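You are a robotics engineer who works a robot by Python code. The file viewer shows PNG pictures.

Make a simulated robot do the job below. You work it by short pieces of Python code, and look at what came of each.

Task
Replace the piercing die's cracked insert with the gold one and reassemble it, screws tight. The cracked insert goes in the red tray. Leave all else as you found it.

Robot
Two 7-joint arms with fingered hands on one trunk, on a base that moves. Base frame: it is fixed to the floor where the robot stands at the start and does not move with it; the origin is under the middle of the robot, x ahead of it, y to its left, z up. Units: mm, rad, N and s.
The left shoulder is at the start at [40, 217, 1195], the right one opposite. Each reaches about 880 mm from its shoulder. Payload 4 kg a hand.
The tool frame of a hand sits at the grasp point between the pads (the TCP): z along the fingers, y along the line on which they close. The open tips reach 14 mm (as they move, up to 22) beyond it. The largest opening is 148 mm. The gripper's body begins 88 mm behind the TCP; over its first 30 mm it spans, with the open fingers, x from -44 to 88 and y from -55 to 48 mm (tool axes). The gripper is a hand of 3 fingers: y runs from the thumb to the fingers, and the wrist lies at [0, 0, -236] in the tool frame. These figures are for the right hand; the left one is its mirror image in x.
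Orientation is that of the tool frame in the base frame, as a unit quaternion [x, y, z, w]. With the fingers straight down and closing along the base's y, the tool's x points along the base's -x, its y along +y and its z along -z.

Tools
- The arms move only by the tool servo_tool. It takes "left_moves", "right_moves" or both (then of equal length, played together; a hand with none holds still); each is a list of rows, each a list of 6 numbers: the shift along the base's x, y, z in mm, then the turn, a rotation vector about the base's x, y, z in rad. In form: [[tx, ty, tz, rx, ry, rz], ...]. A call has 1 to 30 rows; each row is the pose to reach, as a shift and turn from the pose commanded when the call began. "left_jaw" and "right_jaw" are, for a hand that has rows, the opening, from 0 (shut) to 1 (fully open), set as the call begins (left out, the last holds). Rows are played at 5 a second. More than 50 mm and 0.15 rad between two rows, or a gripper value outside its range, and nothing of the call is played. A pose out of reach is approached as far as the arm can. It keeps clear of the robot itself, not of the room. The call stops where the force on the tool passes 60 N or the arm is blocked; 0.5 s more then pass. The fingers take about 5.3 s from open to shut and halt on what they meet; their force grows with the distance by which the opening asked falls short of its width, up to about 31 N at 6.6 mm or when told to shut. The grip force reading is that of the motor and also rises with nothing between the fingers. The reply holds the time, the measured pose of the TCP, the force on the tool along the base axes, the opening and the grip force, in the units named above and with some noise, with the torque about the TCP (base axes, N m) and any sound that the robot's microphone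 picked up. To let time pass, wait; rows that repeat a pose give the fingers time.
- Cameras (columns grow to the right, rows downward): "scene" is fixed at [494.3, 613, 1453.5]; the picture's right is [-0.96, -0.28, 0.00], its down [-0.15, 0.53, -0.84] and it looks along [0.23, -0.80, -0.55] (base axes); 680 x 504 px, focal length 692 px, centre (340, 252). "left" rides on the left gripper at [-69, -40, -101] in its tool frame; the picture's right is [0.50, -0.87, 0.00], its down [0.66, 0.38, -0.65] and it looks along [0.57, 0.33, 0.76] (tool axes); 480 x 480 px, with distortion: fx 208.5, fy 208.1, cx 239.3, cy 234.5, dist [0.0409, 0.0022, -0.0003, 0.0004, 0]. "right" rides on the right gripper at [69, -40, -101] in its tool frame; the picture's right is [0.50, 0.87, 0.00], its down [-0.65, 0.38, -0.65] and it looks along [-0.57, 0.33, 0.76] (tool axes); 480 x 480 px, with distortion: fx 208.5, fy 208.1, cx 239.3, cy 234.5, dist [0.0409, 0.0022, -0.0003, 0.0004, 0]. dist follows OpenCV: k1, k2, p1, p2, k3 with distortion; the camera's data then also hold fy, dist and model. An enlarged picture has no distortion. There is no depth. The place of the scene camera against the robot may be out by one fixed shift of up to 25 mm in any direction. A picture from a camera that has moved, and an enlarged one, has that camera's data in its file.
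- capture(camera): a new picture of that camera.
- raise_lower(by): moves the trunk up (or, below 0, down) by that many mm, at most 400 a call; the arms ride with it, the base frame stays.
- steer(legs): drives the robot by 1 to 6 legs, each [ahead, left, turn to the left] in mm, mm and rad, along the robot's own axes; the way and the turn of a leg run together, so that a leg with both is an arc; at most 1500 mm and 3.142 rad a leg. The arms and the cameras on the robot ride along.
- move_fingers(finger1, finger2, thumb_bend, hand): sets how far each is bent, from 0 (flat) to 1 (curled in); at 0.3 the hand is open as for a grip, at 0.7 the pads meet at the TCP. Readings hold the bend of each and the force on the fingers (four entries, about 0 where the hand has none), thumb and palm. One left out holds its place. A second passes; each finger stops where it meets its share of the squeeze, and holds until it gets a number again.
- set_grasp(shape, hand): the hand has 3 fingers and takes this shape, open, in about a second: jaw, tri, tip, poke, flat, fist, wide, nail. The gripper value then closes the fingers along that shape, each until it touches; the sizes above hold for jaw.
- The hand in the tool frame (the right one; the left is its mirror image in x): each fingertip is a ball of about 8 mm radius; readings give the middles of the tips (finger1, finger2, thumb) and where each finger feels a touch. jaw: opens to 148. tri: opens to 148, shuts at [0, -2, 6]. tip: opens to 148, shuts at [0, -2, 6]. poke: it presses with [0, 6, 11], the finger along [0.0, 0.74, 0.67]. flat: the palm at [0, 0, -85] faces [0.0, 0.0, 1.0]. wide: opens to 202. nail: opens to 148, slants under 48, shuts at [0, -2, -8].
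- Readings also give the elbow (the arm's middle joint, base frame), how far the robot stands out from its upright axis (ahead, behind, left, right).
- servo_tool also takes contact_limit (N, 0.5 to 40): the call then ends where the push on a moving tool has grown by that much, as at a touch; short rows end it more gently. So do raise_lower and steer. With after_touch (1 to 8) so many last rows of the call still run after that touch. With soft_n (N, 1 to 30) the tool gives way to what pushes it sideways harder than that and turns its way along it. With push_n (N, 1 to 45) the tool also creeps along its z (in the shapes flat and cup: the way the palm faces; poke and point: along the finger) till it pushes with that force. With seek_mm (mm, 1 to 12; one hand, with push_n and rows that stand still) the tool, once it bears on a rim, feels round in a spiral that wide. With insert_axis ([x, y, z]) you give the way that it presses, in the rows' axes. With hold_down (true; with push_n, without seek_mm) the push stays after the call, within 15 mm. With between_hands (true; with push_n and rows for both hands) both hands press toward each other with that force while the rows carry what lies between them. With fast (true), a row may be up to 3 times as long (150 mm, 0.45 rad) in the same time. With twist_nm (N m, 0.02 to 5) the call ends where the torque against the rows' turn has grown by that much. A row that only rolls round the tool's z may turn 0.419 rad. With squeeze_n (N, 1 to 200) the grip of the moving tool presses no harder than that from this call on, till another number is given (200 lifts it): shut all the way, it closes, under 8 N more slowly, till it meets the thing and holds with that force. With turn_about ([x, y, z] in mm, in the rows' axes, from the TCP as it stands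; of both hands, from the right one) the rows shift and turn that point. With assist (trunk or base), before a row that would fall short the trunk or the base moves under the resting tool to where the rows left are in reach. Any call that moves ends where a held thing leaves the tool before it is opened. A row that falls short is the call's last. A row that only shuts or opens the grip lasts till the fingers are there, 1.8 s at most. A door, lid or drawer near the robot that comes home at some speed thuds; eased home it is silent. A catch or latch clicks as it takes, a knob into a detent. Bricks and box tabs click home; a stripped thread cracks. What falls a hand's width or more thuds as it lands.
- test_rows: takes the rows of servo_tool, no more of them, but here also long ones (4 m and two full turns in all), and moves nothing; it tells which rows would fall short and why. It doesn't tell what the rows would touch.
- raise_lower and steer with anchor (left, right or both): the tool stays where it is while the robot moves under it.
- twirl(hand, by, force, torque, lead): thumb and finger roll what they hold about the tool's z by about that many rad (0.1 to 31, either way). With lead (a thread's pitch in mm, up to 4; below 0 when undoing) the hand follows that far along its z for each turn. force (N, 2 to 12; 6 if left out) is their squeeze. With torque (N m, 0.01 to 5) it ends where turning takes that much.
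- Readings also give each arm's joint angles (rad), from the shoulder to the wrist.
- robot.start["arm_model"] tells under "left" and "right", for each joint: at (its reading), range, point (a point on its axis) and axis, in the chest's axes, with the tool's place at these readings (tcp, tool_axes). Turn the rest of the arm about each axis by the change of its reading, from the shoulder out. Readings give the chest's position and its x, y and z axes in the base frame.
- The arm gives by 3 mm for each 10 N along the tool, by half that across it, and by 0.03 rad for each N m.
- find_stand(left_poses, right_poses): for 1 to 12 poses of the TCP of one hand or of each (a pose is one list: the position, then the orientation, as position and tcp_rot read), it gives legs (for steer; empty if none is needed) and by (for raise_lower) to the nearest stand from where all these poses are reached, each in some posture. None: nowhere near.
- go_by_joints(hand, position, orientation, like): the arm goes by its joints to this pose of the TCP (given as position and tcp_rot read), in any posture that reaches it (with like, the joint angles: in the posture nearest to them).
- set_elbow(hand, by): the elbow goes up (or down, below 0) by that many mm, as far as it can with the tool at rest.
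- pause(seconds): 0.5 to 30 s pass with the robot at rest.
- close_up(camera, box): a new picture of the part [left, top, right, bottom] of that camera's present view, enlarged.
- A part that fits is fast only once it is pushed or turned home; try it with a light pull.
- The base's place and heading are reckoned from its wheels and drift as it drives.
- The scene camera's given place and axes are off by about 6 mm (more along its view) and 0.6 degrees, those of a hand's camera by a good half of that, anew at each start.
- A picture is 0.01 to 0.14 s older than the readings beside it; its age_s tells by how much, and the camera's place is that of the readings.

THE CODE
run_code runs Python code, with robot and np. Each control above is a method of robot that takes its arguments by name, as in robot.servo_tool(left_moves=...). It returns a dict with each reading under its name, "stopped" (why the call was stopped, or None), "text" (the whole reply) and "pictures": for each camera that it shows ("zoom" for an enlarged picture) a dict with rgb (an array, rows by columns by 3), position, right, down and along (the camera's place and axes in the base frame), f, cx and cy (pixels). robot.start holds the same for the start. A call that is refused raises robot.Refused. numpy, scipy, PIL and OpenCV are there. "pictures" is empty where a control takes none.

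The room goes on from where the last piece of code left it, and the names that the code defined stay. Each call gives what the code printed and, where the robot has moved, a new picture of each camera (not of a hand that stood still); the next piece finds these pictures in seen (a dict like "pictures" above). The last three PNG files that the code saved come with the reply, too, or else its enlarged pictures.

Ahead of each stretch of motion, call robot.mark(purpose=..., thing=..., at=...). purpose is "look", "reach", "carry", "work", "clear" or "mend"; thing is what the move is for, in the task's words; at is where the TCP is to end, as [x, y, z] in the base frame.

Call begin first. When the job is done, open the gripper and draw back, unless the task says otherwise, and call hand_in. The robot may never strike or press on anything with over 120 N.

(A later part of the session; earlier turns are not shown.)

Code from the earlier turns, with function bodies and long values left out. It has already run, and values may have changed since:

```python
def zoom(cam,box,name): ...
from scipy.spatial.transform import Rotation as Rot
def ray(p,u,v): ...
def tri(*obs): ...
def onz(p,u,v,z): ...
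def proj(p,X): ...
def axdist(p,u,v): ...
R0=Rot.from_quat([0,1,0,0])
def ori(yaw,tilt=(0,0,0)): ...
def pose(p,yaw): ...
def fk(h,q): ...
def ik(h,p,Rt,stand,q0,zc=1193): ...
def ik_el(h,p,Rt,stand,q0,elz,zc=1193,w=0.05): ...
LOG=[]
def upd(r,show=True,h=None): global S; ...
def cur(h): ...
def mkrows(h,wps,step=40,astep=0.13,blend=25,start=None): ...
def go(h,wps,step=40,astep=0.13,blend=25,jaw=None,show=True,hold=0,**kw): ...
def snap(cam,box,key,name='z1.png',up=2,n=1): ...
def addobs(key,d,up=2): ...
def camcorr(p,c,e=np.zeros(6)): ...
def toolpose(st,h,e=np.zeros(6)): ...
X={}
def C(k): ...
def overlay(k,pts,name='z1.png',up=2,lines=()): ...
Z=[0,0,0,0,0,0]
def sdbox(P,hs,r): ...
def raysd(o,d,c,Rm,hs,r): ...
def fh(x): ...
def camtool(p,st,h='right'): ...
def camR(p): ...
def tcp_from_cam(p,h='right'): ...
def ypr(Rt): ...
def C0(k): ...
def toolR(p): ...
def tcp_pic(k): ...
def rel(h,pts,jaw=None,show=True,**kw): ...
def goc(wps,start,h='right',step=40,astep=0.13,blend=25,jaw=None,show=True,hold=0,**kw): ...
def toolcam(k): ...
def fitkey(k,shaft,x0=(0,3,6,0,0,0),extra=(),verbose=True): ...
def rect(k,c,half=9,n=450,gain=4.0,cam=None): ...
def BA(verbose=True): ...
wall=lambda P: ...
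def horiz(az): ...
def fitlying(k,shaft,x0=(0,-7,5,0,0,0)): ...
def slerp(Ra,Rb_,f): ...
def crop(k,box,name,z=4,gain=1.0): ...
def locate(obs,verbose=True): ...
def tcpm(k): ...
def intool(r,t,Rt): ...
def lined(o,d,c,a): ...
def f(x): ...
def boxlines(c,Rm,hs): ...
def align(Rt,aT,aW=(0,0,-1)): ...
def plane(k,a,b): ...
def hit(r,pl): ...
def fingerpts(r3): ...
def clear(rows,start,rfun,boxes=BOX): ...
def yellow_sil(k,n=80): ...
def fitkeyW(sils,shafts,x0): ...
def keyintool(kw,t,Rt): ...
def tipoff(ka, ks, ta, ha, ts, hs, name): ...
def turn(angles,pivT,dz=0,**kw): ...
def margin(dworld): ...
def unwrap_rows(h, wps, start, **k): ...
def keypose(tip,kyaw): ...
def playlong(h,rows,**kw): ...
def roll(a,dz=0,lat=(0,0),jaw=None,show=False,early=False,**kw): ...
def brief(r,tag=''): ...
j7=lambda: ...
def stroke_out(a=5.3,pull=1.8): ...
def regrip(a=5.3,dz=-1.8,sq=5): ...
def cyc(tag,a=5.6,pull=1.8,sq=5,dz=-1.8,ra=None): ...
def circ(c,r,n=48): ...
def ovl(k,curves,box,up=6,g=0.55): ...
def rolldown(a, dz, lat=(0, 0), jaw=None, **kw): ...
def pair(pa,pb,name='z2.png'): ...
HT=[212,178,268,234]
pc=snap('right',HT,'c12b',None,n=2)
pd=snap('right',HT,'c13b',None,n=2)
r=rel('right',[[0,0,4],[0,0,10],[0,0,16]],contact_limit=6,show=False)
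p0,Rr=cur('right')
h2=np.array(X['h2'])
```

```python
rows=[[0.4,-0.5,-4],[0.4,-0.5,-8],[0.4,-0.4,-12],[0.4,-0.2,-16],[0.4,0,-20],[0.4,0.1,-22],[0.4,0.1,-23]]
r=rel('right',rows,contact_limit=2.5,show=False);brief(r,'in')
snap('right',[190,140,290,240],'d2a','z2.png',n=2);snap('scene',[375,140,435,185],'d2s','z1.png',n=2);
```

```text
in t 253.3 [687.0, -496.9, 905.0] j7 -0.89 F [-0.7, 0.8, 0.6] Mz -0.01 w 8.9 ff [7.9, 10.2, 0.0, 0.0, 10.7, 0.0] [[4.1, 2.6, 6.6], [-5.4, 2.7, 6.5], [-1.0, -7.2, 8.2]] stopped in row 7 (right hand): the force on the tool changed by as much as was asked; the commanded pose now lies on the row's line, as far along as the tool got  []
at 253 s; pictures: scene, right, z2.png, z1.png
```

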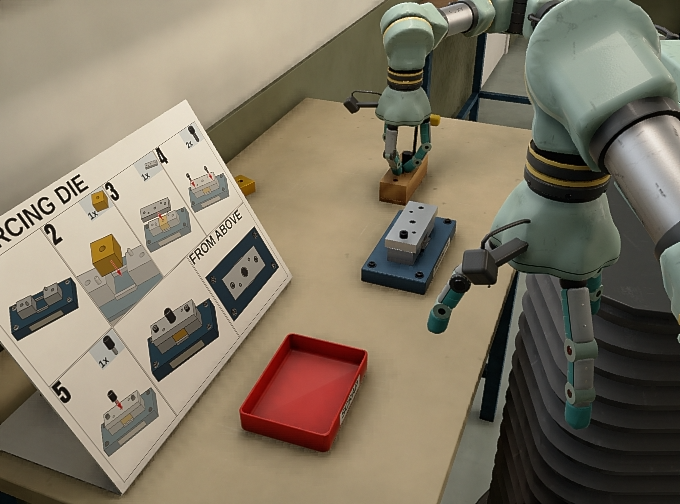

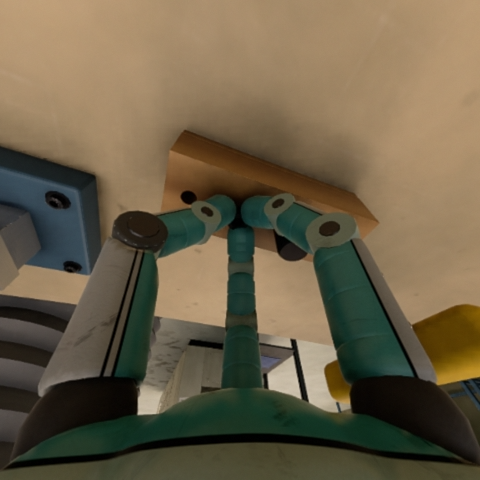

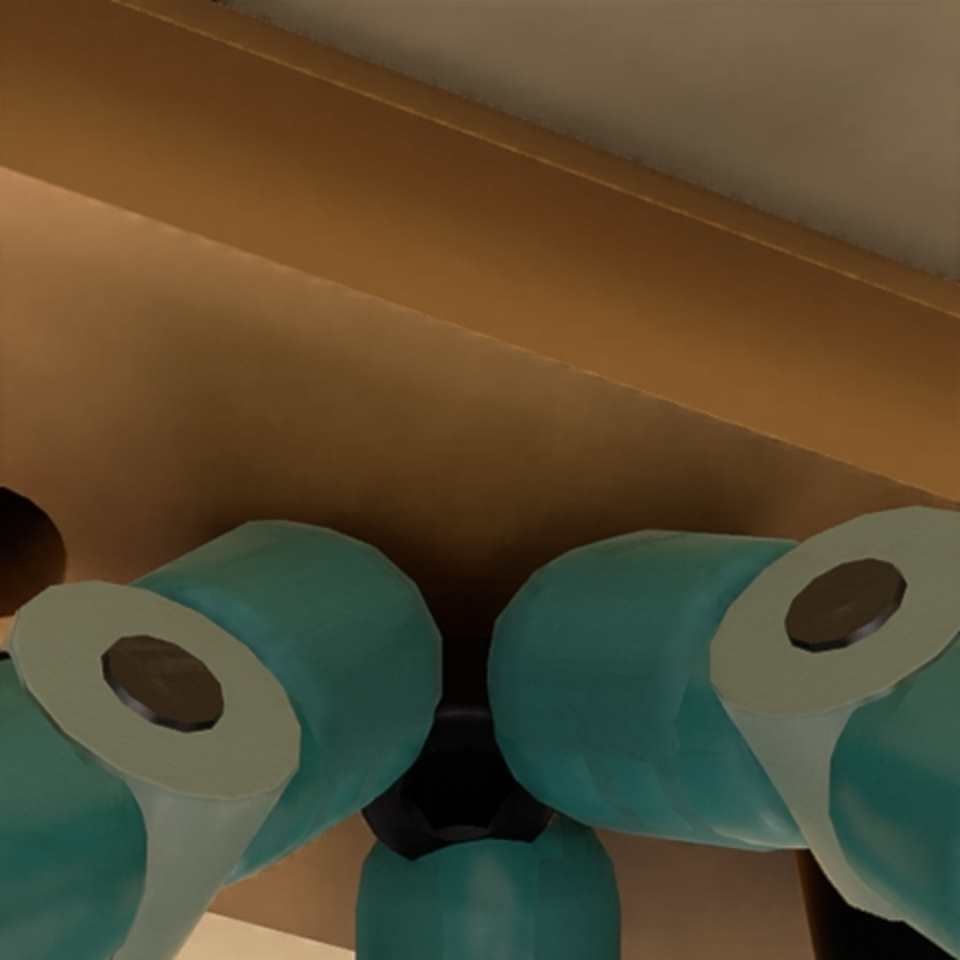

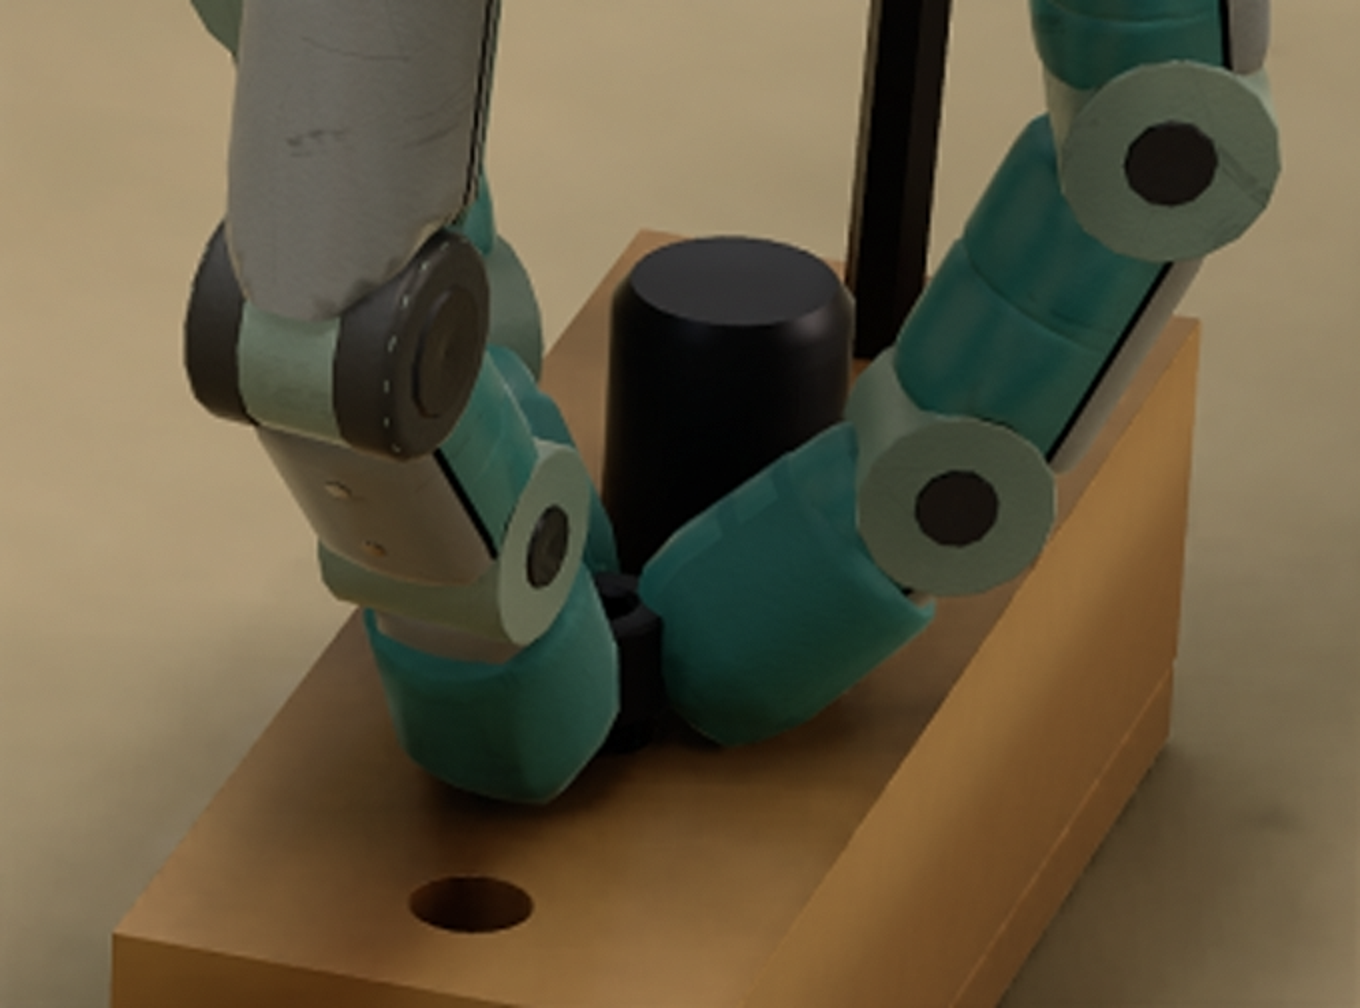

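```python
for L in LOG[-40:]:
    if 193<L['time']<218: print(L['time'],round((Rot.from_quat(L['right_tcp_rot'])*R0.inv()).as_euler('zyx',degrees=True)[0],1),L['right_joint angles'],L.get("right joints allow a turn about the tool's z of"))
robot.mark(purpose='clear',thing='first screw',at=[687,-497,940])
r=rel('right',[[0,0,0.6]],jaw=0.145,show=False);brief(r,'open')
snap('scene',[375,140,435,185],'d3s','z3.png',n=2)
sA=np.array(X['sA'])
robot.mark(purpose='reach',thing='second screw',at=[631.5,-245,928])
p0,Rr=cur('right')
go('right',[(p0+[0,0,40],None),([680,-460,958],ori(150)),([633,-262,958],ori(10)),([sA[0]+1.3,sA[1],942],ori(3))],step=35,astep=0.14,blend=15)
snap('right',[140,110,340,310],'d4a','z2.png',n=2);snap('scene',[375,205,435,250],'d4s','z1.png',n=2);
```

```text
193.4 -25.8 [1.251, 0.88, -1.068, 2.337, -2.475, 2.428, 2.772] [0.524, -6.109]
194.7 -25.4 [1.251, 0.881, -1.07, 2.337, -2.475, 2.426, 2.768] [0.524, -6.109]
198.2 -64.5 [1.88, 0.923, -1.862, 2.332, -1.979, 1.696, -2.457] [6.109, -0.524]
199.3 -64.7 [1.88, 0.922, -1.862, 2.332, -1.979, 1.698, -2.454] [6.109, -0.524]
202.8 -25.8 [1.264, 0.883, -1.079, 2.334, -2.459, 2.416, 2.779] [0.524, -6.109]
203.8 -25.4 [1.264, 0.883, -1.079, 2.334, -2.459, 2.414, 2.777] [0.524, -6.109]
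207.4 -64.6 [1.908, 0.918, -1.887, 2.332, -1.96, 1.681, -2.452] [6.109, -0.524]
208.5 -64.7 [1.908, 0.916, -1.887, 2.332, -1.96, 1.682, -2.449] [6.109, -0.524]
212.0 -25.7 [1.288, 0.885, -1.098, 2.332, -2.433, 2.398, 2.794] [0.524, -6.109]
213.4 -25.5 [1.29, 0.885, -1.1, 2.332, -2.433, 2.398, 2.793] [0.524, -6.109]
217.0 -64.4 [1.911, 0.916, -1.89, 2.328, -1.957, 1.677, -2.456] [6.109, -0.524]
open t 254.5 [686.0, -495.9, 905.1] j7 -0.89 F [-0.7, -0.1, 0.1] Mz 0.0 w 21.0 ff [0.1, 0.5, 0.0, 0.0, 0.2, 0.1] [None, [-16.0, 5.6, 14.6], None] None  []
t 260.2 stopped: None
  right [631.3, -246.0, 941.4] ypr [ 3.21  0.32 -0.81] F [0.0, 0.5, 0.7] M [0.01, -0.02, 0.02] w 21.7 gf 0.1
    tips [[16.8, 9.2, 6.0], [-16.1, 9.1, 6.2], [-0.2, -19.6, 5.6]] bend [0.65, 0.64, 0.64] ff [0.0, 0.0, 0.0, 0.0, 0.1, 0.0] q [1.436, 0.609, -1.208, 2.161, -2.412, 2.402, 2.419]
    {"right joints allow a turn about the tool's z of": [0.873, -5.76]}
at 260 s; pictures: scene, right, z3.png, z2.png, z1.png
```

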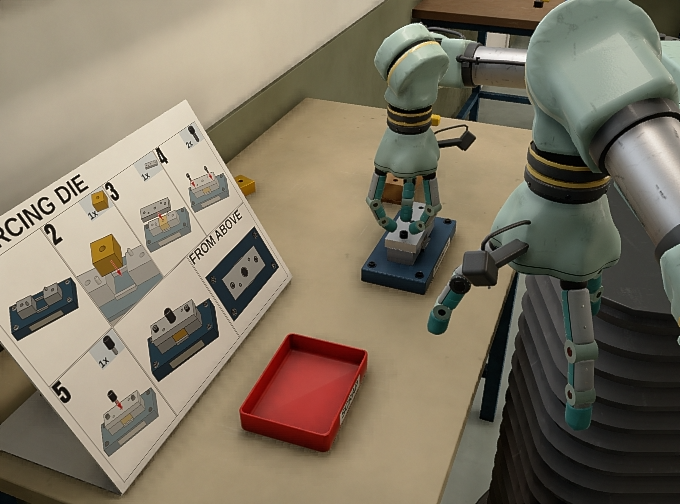

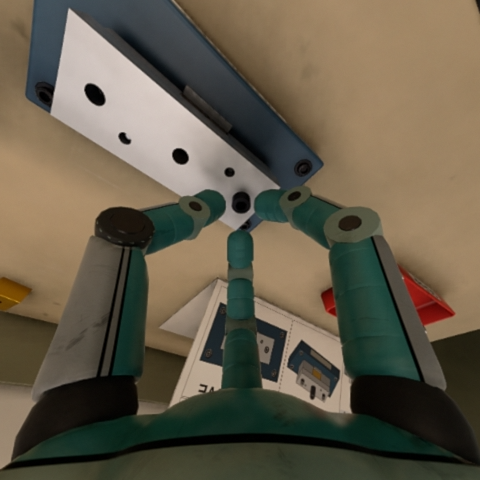

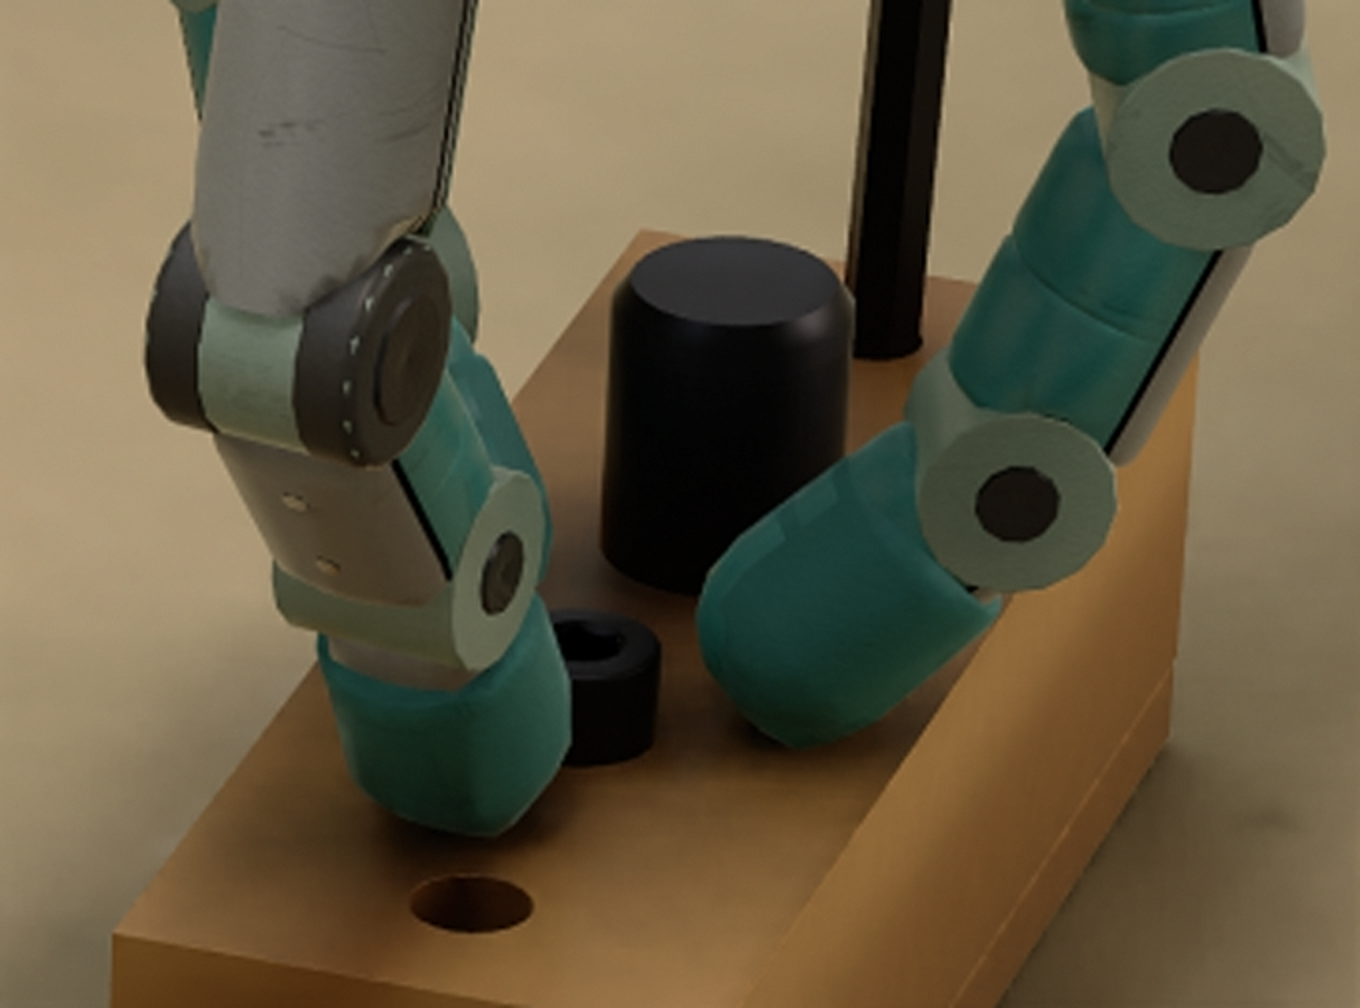

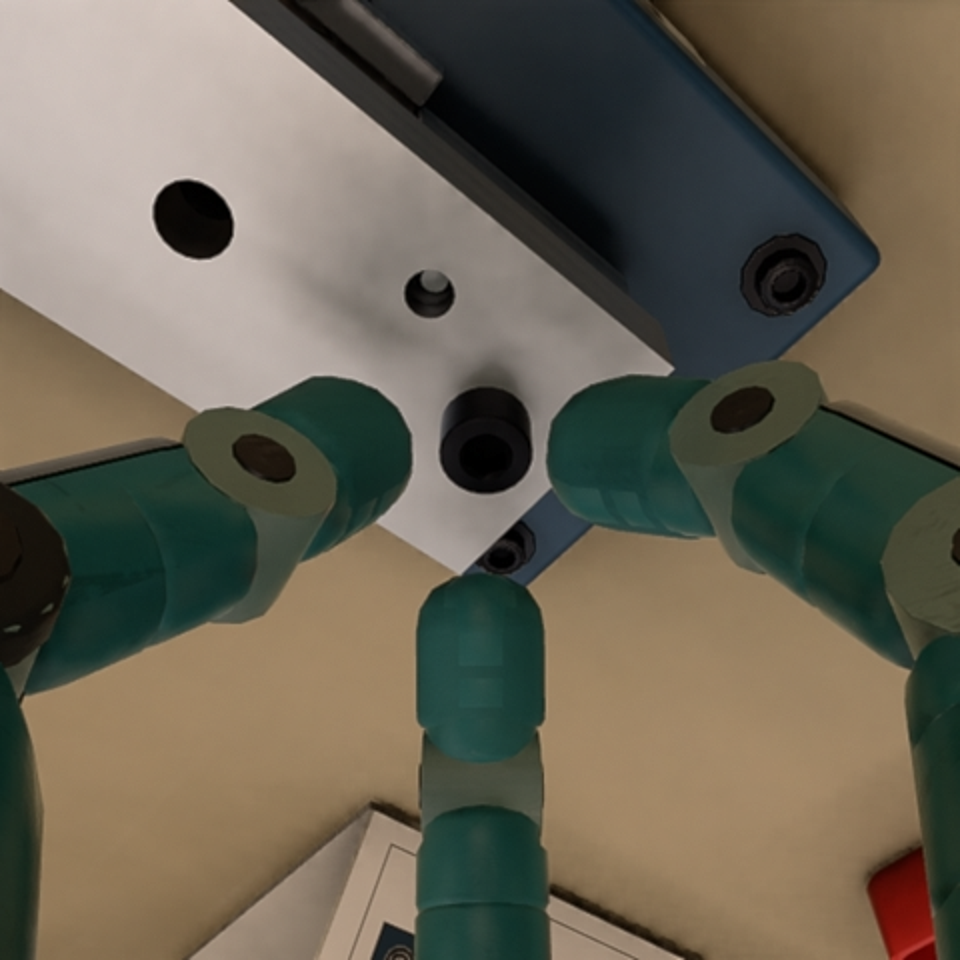

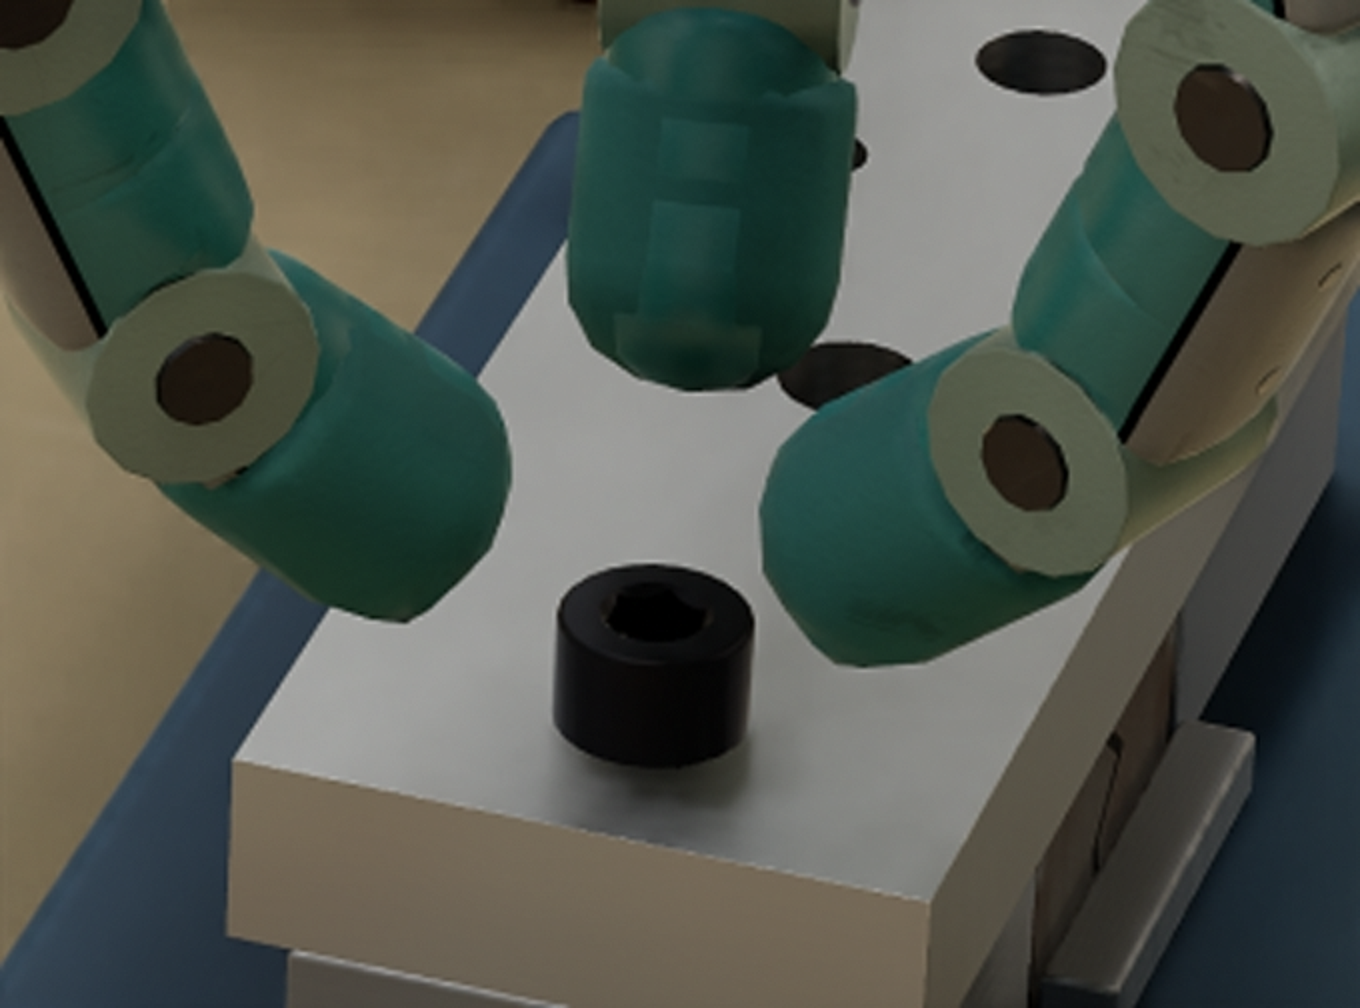

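```python
r=go('right',[([630.9,-245.1,931.5],ori(-28))],show=False,jaw=0.125);brief(r,'near')
r=rel('right',[[0,0,-1.5],[0,0,-2.5],[0,0,-3.3],[0,0,-4]],contact_limit=1.5,show=False);brief(r,'down')
robot.mark(purpose='work',thing='second screw: spin it out',at=[631,-245,929])
r=rel('right',[Z],jaw=0,squeeze_n=5,show=False);brief(r,'grip')
pa=snap('right',HT,'e1a',None,n=2)
r=roll(6.0,dz=0.5,early=True);brief(r,'stroke');print(r['right_joint angles'])
pb=snap('right',HT,'e1b',None,n=2);pair(pa,pb);snap('scene',[375,205,435,250],'e1s','z1.png',n=2);
```

```text
near t 261.9 [631.5, -243.7, 931.9] j7 2.885 F [0.0, -0.5, 0.2] Mz -0.03 w 17.5 ff [0.0, 0.1, 0.0, 0.0, 0.0, 0.0] None None  []
down t 263.4 [631.4, -244.2, 928.2] j7 2.883 F [-0.5, 1.2, 0.6] Mz 0.0 w 17.5 ff [0.0, 0.0, 0.0, 0.0, 0.4, 0.0] [None, None, [0.1, -17.8, 14.7]] stopped in row 4 (right hand): the force on the tool changed by as much as was asked; the commanded pose now lies on the row's line, as far along as the tool got  []
grip t 264.5 [631.0, -244.6, 928.5] j7 2.883 F [-0.8, -0.8, 1.1] Mz -0.02 w 6.0 ff [4.3, 3.9, 0.0, 0.1, 5.9, 0.0] [[6.1, 3.8, 7.3], [-3.5, 3.7, 7.3], [-0.7, -6.7, 6.5]] None  []
stroke t 268.3 [631.4, -244.2, 928.9] j7 -2.641 F [-0.6, -1.2, 1.9] Mz -0.02 w 6.2 ff [4.8, 5.1, 0.0, 0.1, 6.4, 0.0] [[4.3, 2.2, 6.9], [-5.8, 2.8, 6.8], [-0.1, -6.0, 7.4]] None  []
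[1.944, 0.62, -1.904, 2.182, -1.857, 1.566, -2.641]
at 268 s; pictures: scene, right, z2.png, z1.png
```

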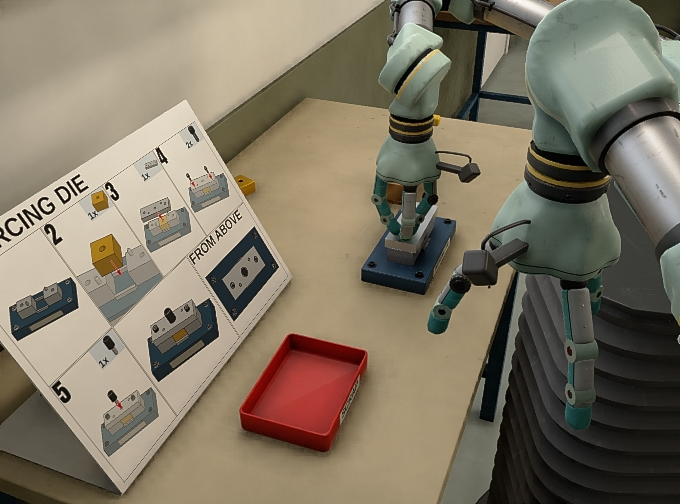

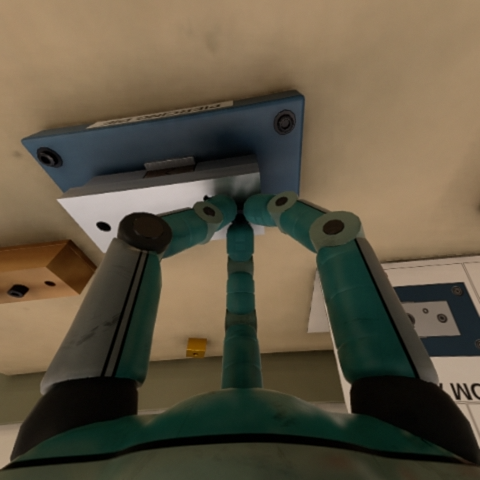

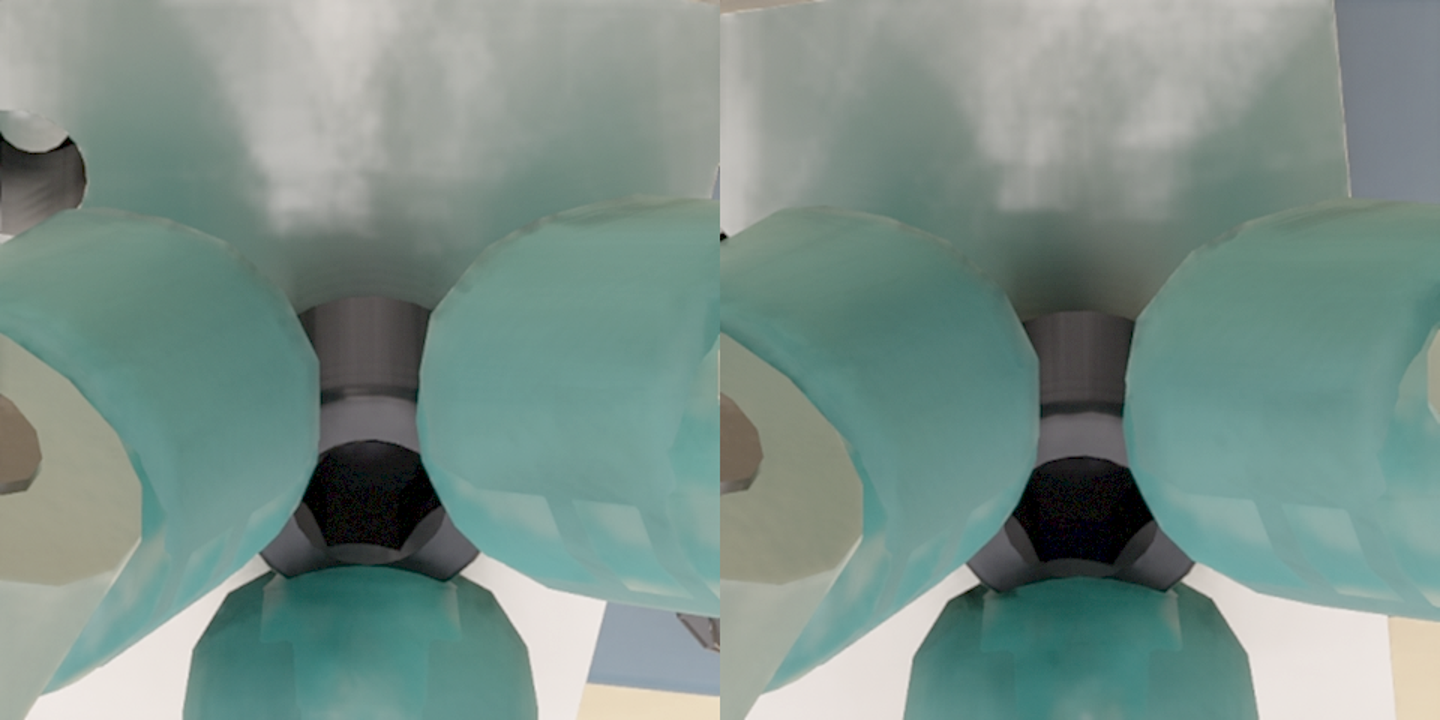

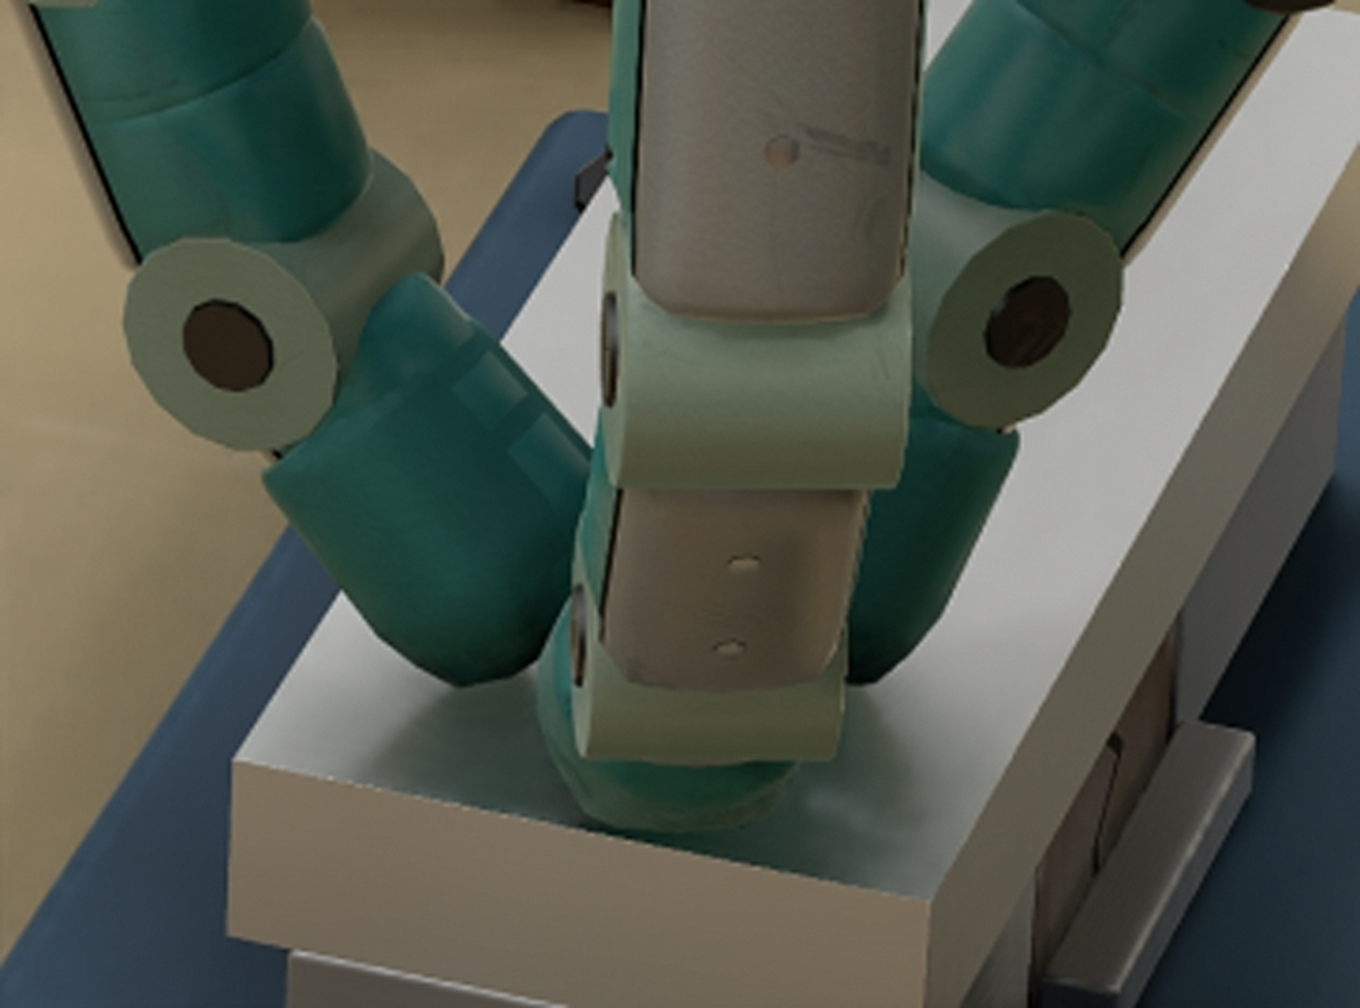

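```python
for i,(a,sq) in enumerate(((6.0,5),(6.0,5),(4.8,9))):
    rel('right',[Z],jaw=0.12,show=False);r=roll(-a if i<2 else -a-0.9);brief(r,'back')
    r=rel('right',[Z],jaw=0,squeeze_n=sq,show=False);brief(r,'grip')
    pa=snap('right',HT,f'e{i+2}a',None,n=2)
    r=roll(a);brief(r,'stroke')
    pb=snap('right',HT,f'e{i+2}b',None,n=2);pair(pa,pb,f'z{i+1}.png')
    if r['stopped']:break
print(ypr(cur('right')[1]) if callable(ypr) else '')
```

```text
back t 273.0 [631.2, -243.5, 928.9] j7 2.904 F [0.8, 0.4, 0.2] Mz -0.02 w 18.5 ff [0.0, 0.0, 0.1, 0.0, 0.0, 0.0] None None  []
grip t 274.0 [632.1, -242.9, 927.4] j7 2.904 F [-1.1, 0.4, -0.2] Mz 0.01 w 11.6 ff [4.1, 3.6, 0.0, 0.0, 3.5, 0.0] [[5.7, 1.8, 5.5], [-3.9, 3.6, 6.3], [-1.6, -7.4, 5.6]] None  []
stroke t 277.8 [630.7, -244.4, 930.1] j7 -2.637 F [-0.8, 1.2, 0.9] Mz 0.03 w 10.3 ff [4.1, 3.5, 0.0, 0.1, 3.6, 0.0] [[6.2, 2.0, 6.5], [-4.4, 4.1, 6.3], [-0.8, -6.2, 6.1]] None  []
back t 282.7 [630.2, -244.6, 928.9] j7 2.939 F [-0.2, 0.4, 0.4] Mz -0.03 w 19.0 ff [0.0, 0.0, 0.0, 0.1, 0.0, 0.1] None None  []
grip t 283.9 [629.9, -244.8, 928.8] j7 2.937 F [-0.2, 0.7, 0.4] Mz -0.04 w 10.4 ff [3.7, 2.1, 0.0, 0.0, 3.3, 0.0] [[5.7, 2.1, 6.0], [-5.7, 4.5, 5.1], [0.3, -7.4, 6.6]] None  []
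stroke t 287.7 [631.4, -244.3, 929.0] j7 -2.651 F [-1.1, 0.7, 2.8] Mz -0.02 w 9.3 ff [5.2, 3.5, 0.0, 0.0, 4.9, 0.0] [[5.8, 2.8, 7.4], [-3.5, 0.7, 4.5], [-0.2, -5.8, 6.1]] None  []
back t 292.1 [630.6, -243.4, 928.6] j7 2.691 F [0.4, 1.1, 0.0] Mz 0.0 w 17.6 ff [0.0, 0.1, 0.0, 0.0, 0.1, 0.0] None None  []
grip t 294.4 [631.5, -244.1, 928.7] j7 2.69 F [0.0, -1.5, -0.6] Mz 0.02 w 9.3 ff [6.9, 6.1, 0.0, 0.1, 7.6, 0.0] [[6.8, 3.4, 6.4], [-4.5, 2.9, 5.0], [1.1, -7.3, 6.2]] None  []
stroke t 297.5 [630.6, -243.7, 930.1] j7 -1.761 F [1.5, -2.0, 0.9] Mz 0.01 w 9.3 ff [7.0, 8.2, 0.0, 0.1, 8.0, 0.0] [[4.8, 3.1, 6.0], [-6.3, 1.9, 5.4], [-0.2, -6.3, 5.8]] None  []
[-95.84  -0.38  -0.59]
at 298 s; pictures: scene, right, z1.png, z2.png, z3.png
```

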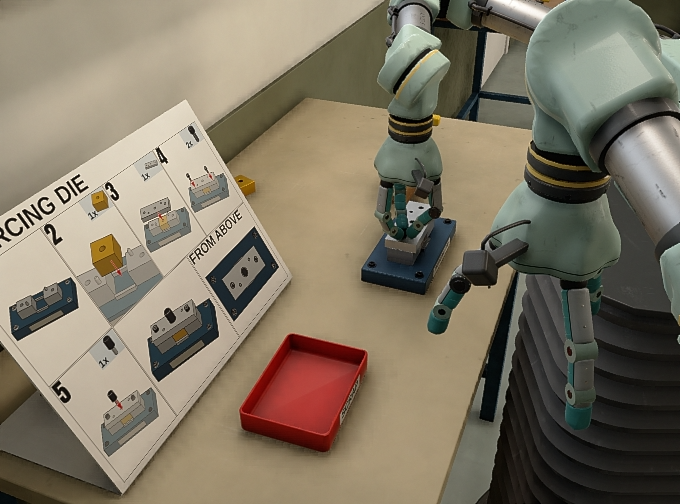

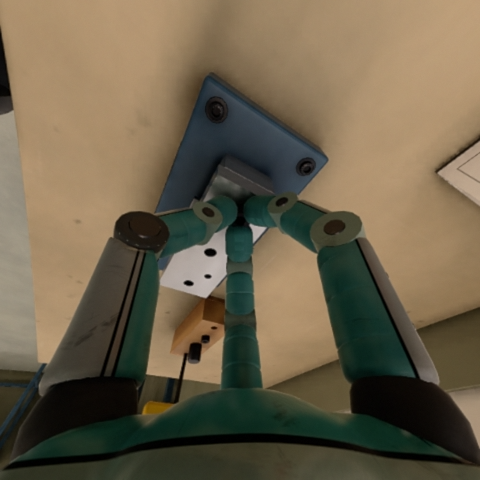

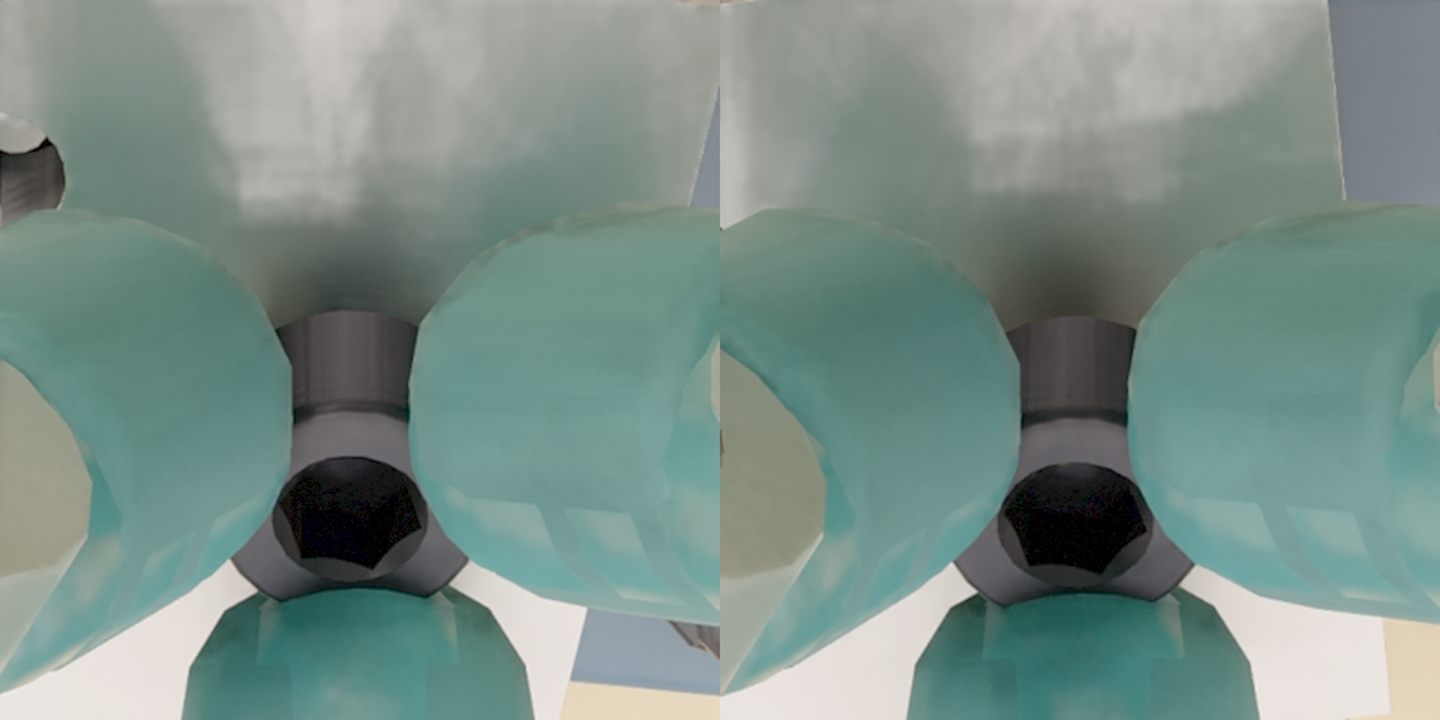

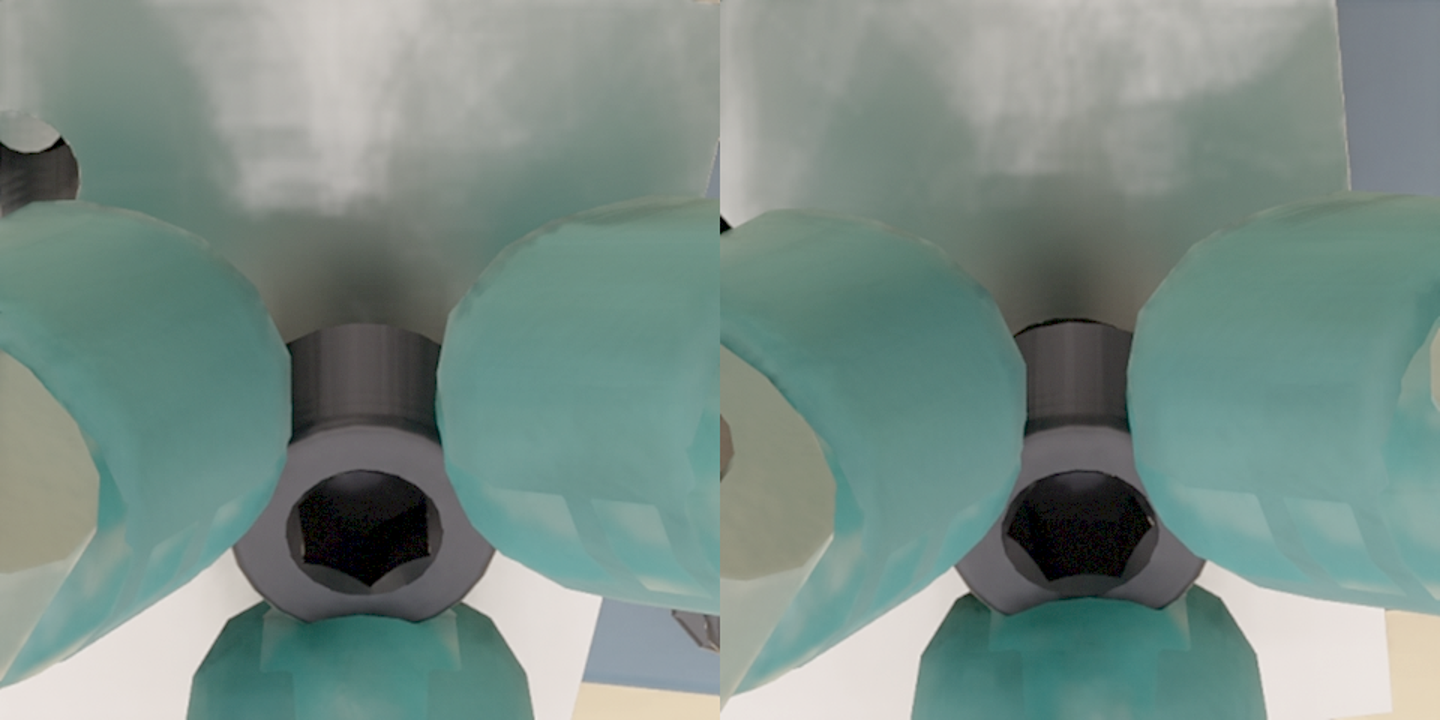

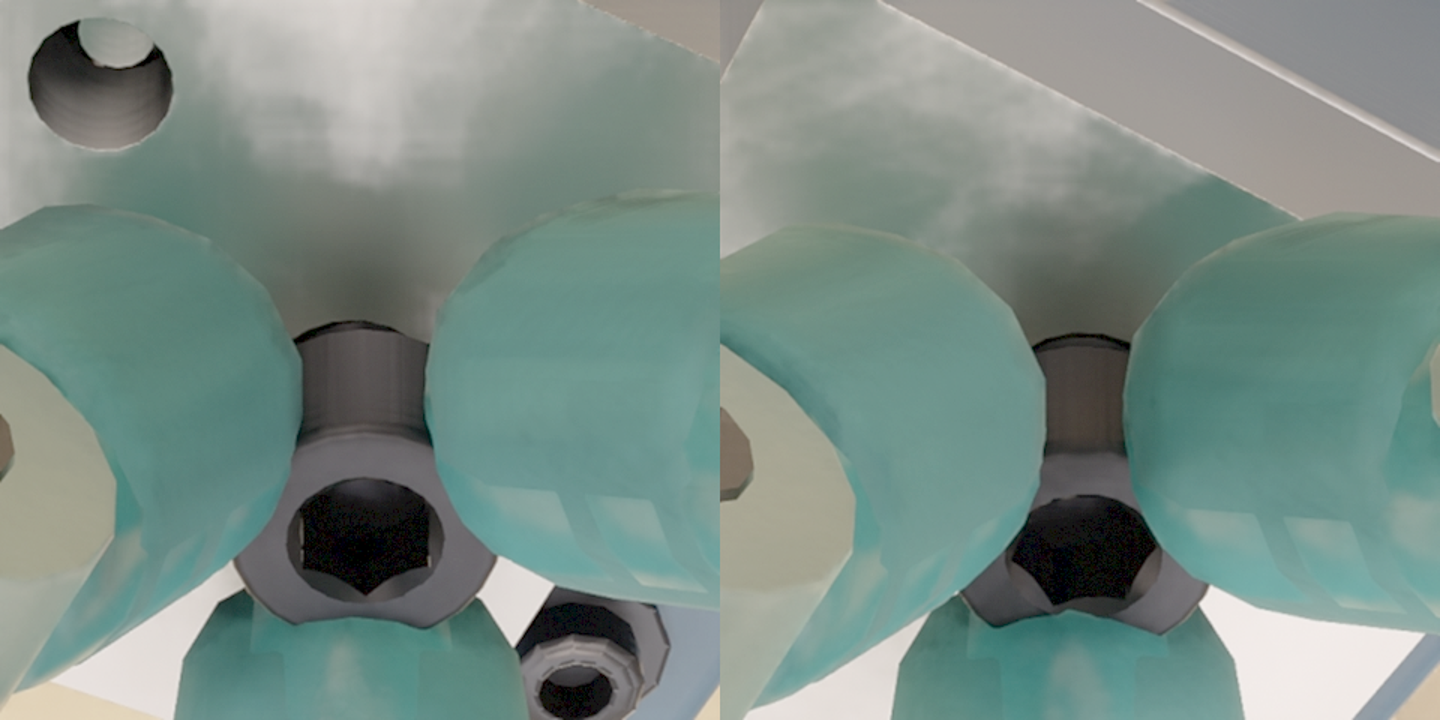

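```python
snap('scene',[385,217,425,247],'e5s',None,n=4)
def hgt(k,P,h,name='z1.png'):
    ovl(k,[(circ([*P[:2],913.7],4.5),'yellow'),(circ([*P[:2],913.7+h],6.5),'red'),(circ([*P[:2],921.4+h],6.5),'cyan'),(circ([*P[:2],921.4+h],3.5),'cyan')],[0,0,680,504],up=2,g=0.45).save(name)
hgt('e5s',sA,5.0)
```

```text
at 298 s; pictures: z1.png
```

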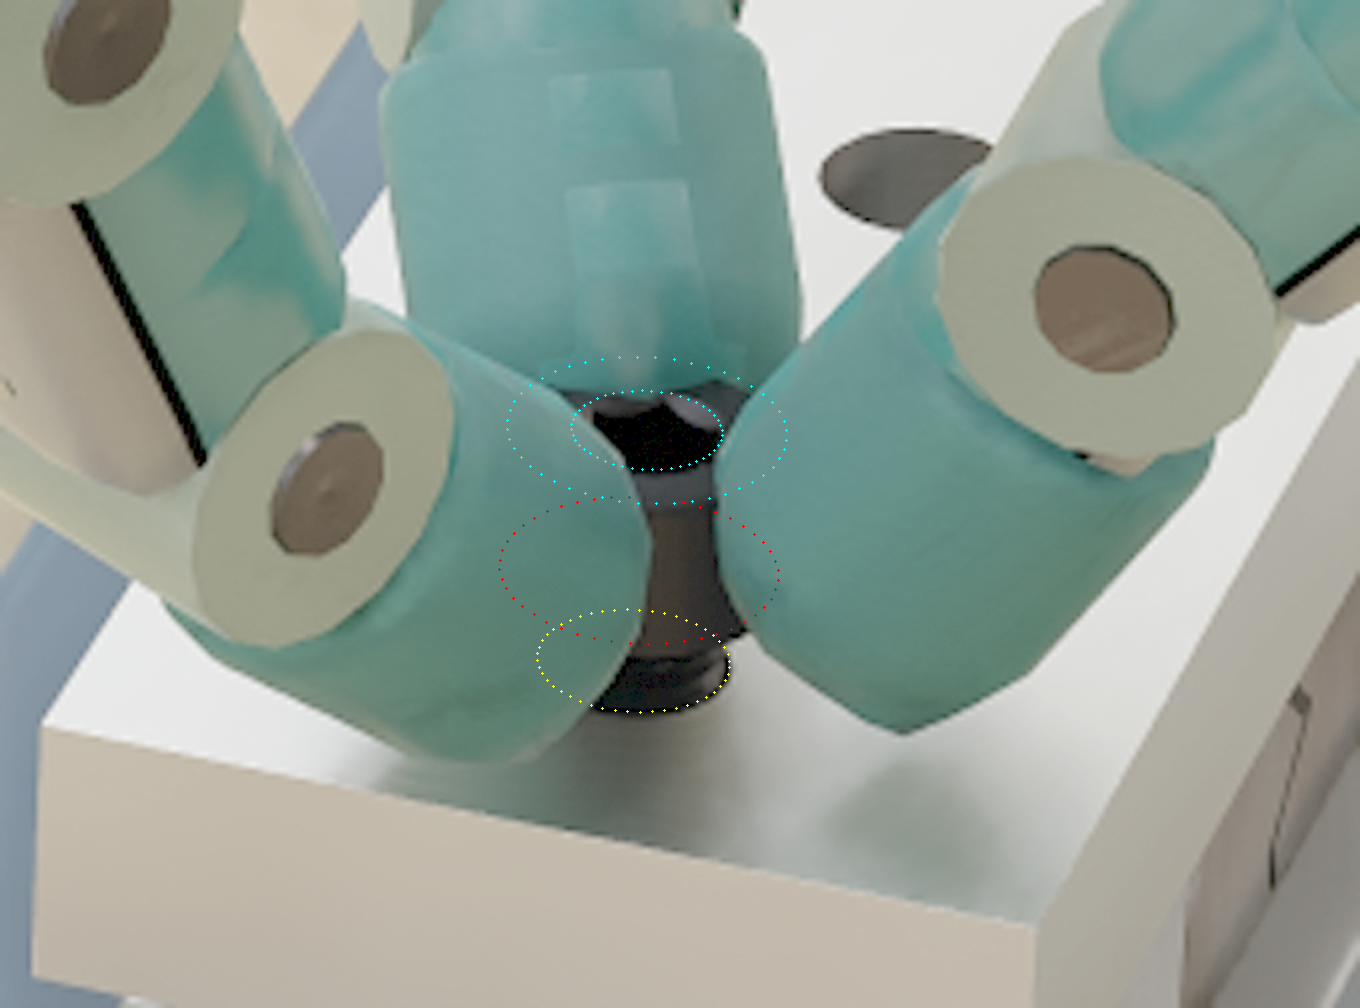

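```python
rel('right',[Z],jaw=0.12,show=False);r=roll(-4.7,dz=-0.4,lat=(0.3,-0.5));brief(r,'back')
r=rel('right',[Z],jaw=0,squeeze_n=10,show=False);brief(r,'grip')
r=roll(2.8,dz=0.3);brief(r,'stroke')
pa=snap('right',HT,'e6a',None,n=2);snap('scene',[385,217,425,247],'e6s',None,n=2);hgt('e6s',sA,5.0,'z3.png')
r=rel('right',[[0,0,1],[0,0,2],[0,0,3]],contact_limit=8,show=False);brief(r,'pull')
pb=snap('right',HT,'e6b',None,n=2);pair(pa,pb);snap('scene',[385,217,425,247],'e7s',None,n=2);hgt('e7s',sA,5.0)
```

```text
back t 302.0 [632.6, -243.7, 928.6] j7 2.613 F [-0.4, 0.2, -0.8] Mz 0.0 w 19.1 ff [0.0, 0.0, 0.0, 0.1, 0.0, 0.0] None None  []
grip t 303.3 [632.7, -243.7, 928.4] j7 2.609 F [0.9, -0.8, 0.1] Mz 0.02 w 10.2 ff [5.7, 4.6, 0.0, 0.0, 6.0, 0.1] [[7.0, 3.0, 5.8], [-4.3, 4.0, 4.9], [0.7, -7.3, 5.9]] None  []
stroke t 305.5 [632.1, -243.9, 929.9] j7 0.047 F [-0.9, 2.1, 0.7] Mz 0.03 w 10.3 ff [7.9, 8.7, 0.1, 0.1, 8.9, 0.0] [[5.6, 2.9, 4.4], [-4.7, 4.3, 5.2], [-0.4, -5.8, 5.6]] None  []
pull t 306.5 [631.8, -243.6, 931.6] j7 0.047 F [0.0, 0.7, 0.1] Mz 0.03 w 10.2 ff [8.8, 8.0, 0.1, 0.1, 8.2, 0.0] [[6.6, 4.0, 6.2], [-4.8, 3.6, 5.6], [-1.3, -6.5, 6.5]] None  []
at 306 s; pictures: scene, right, z3.png, z2.png, z1.png
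```

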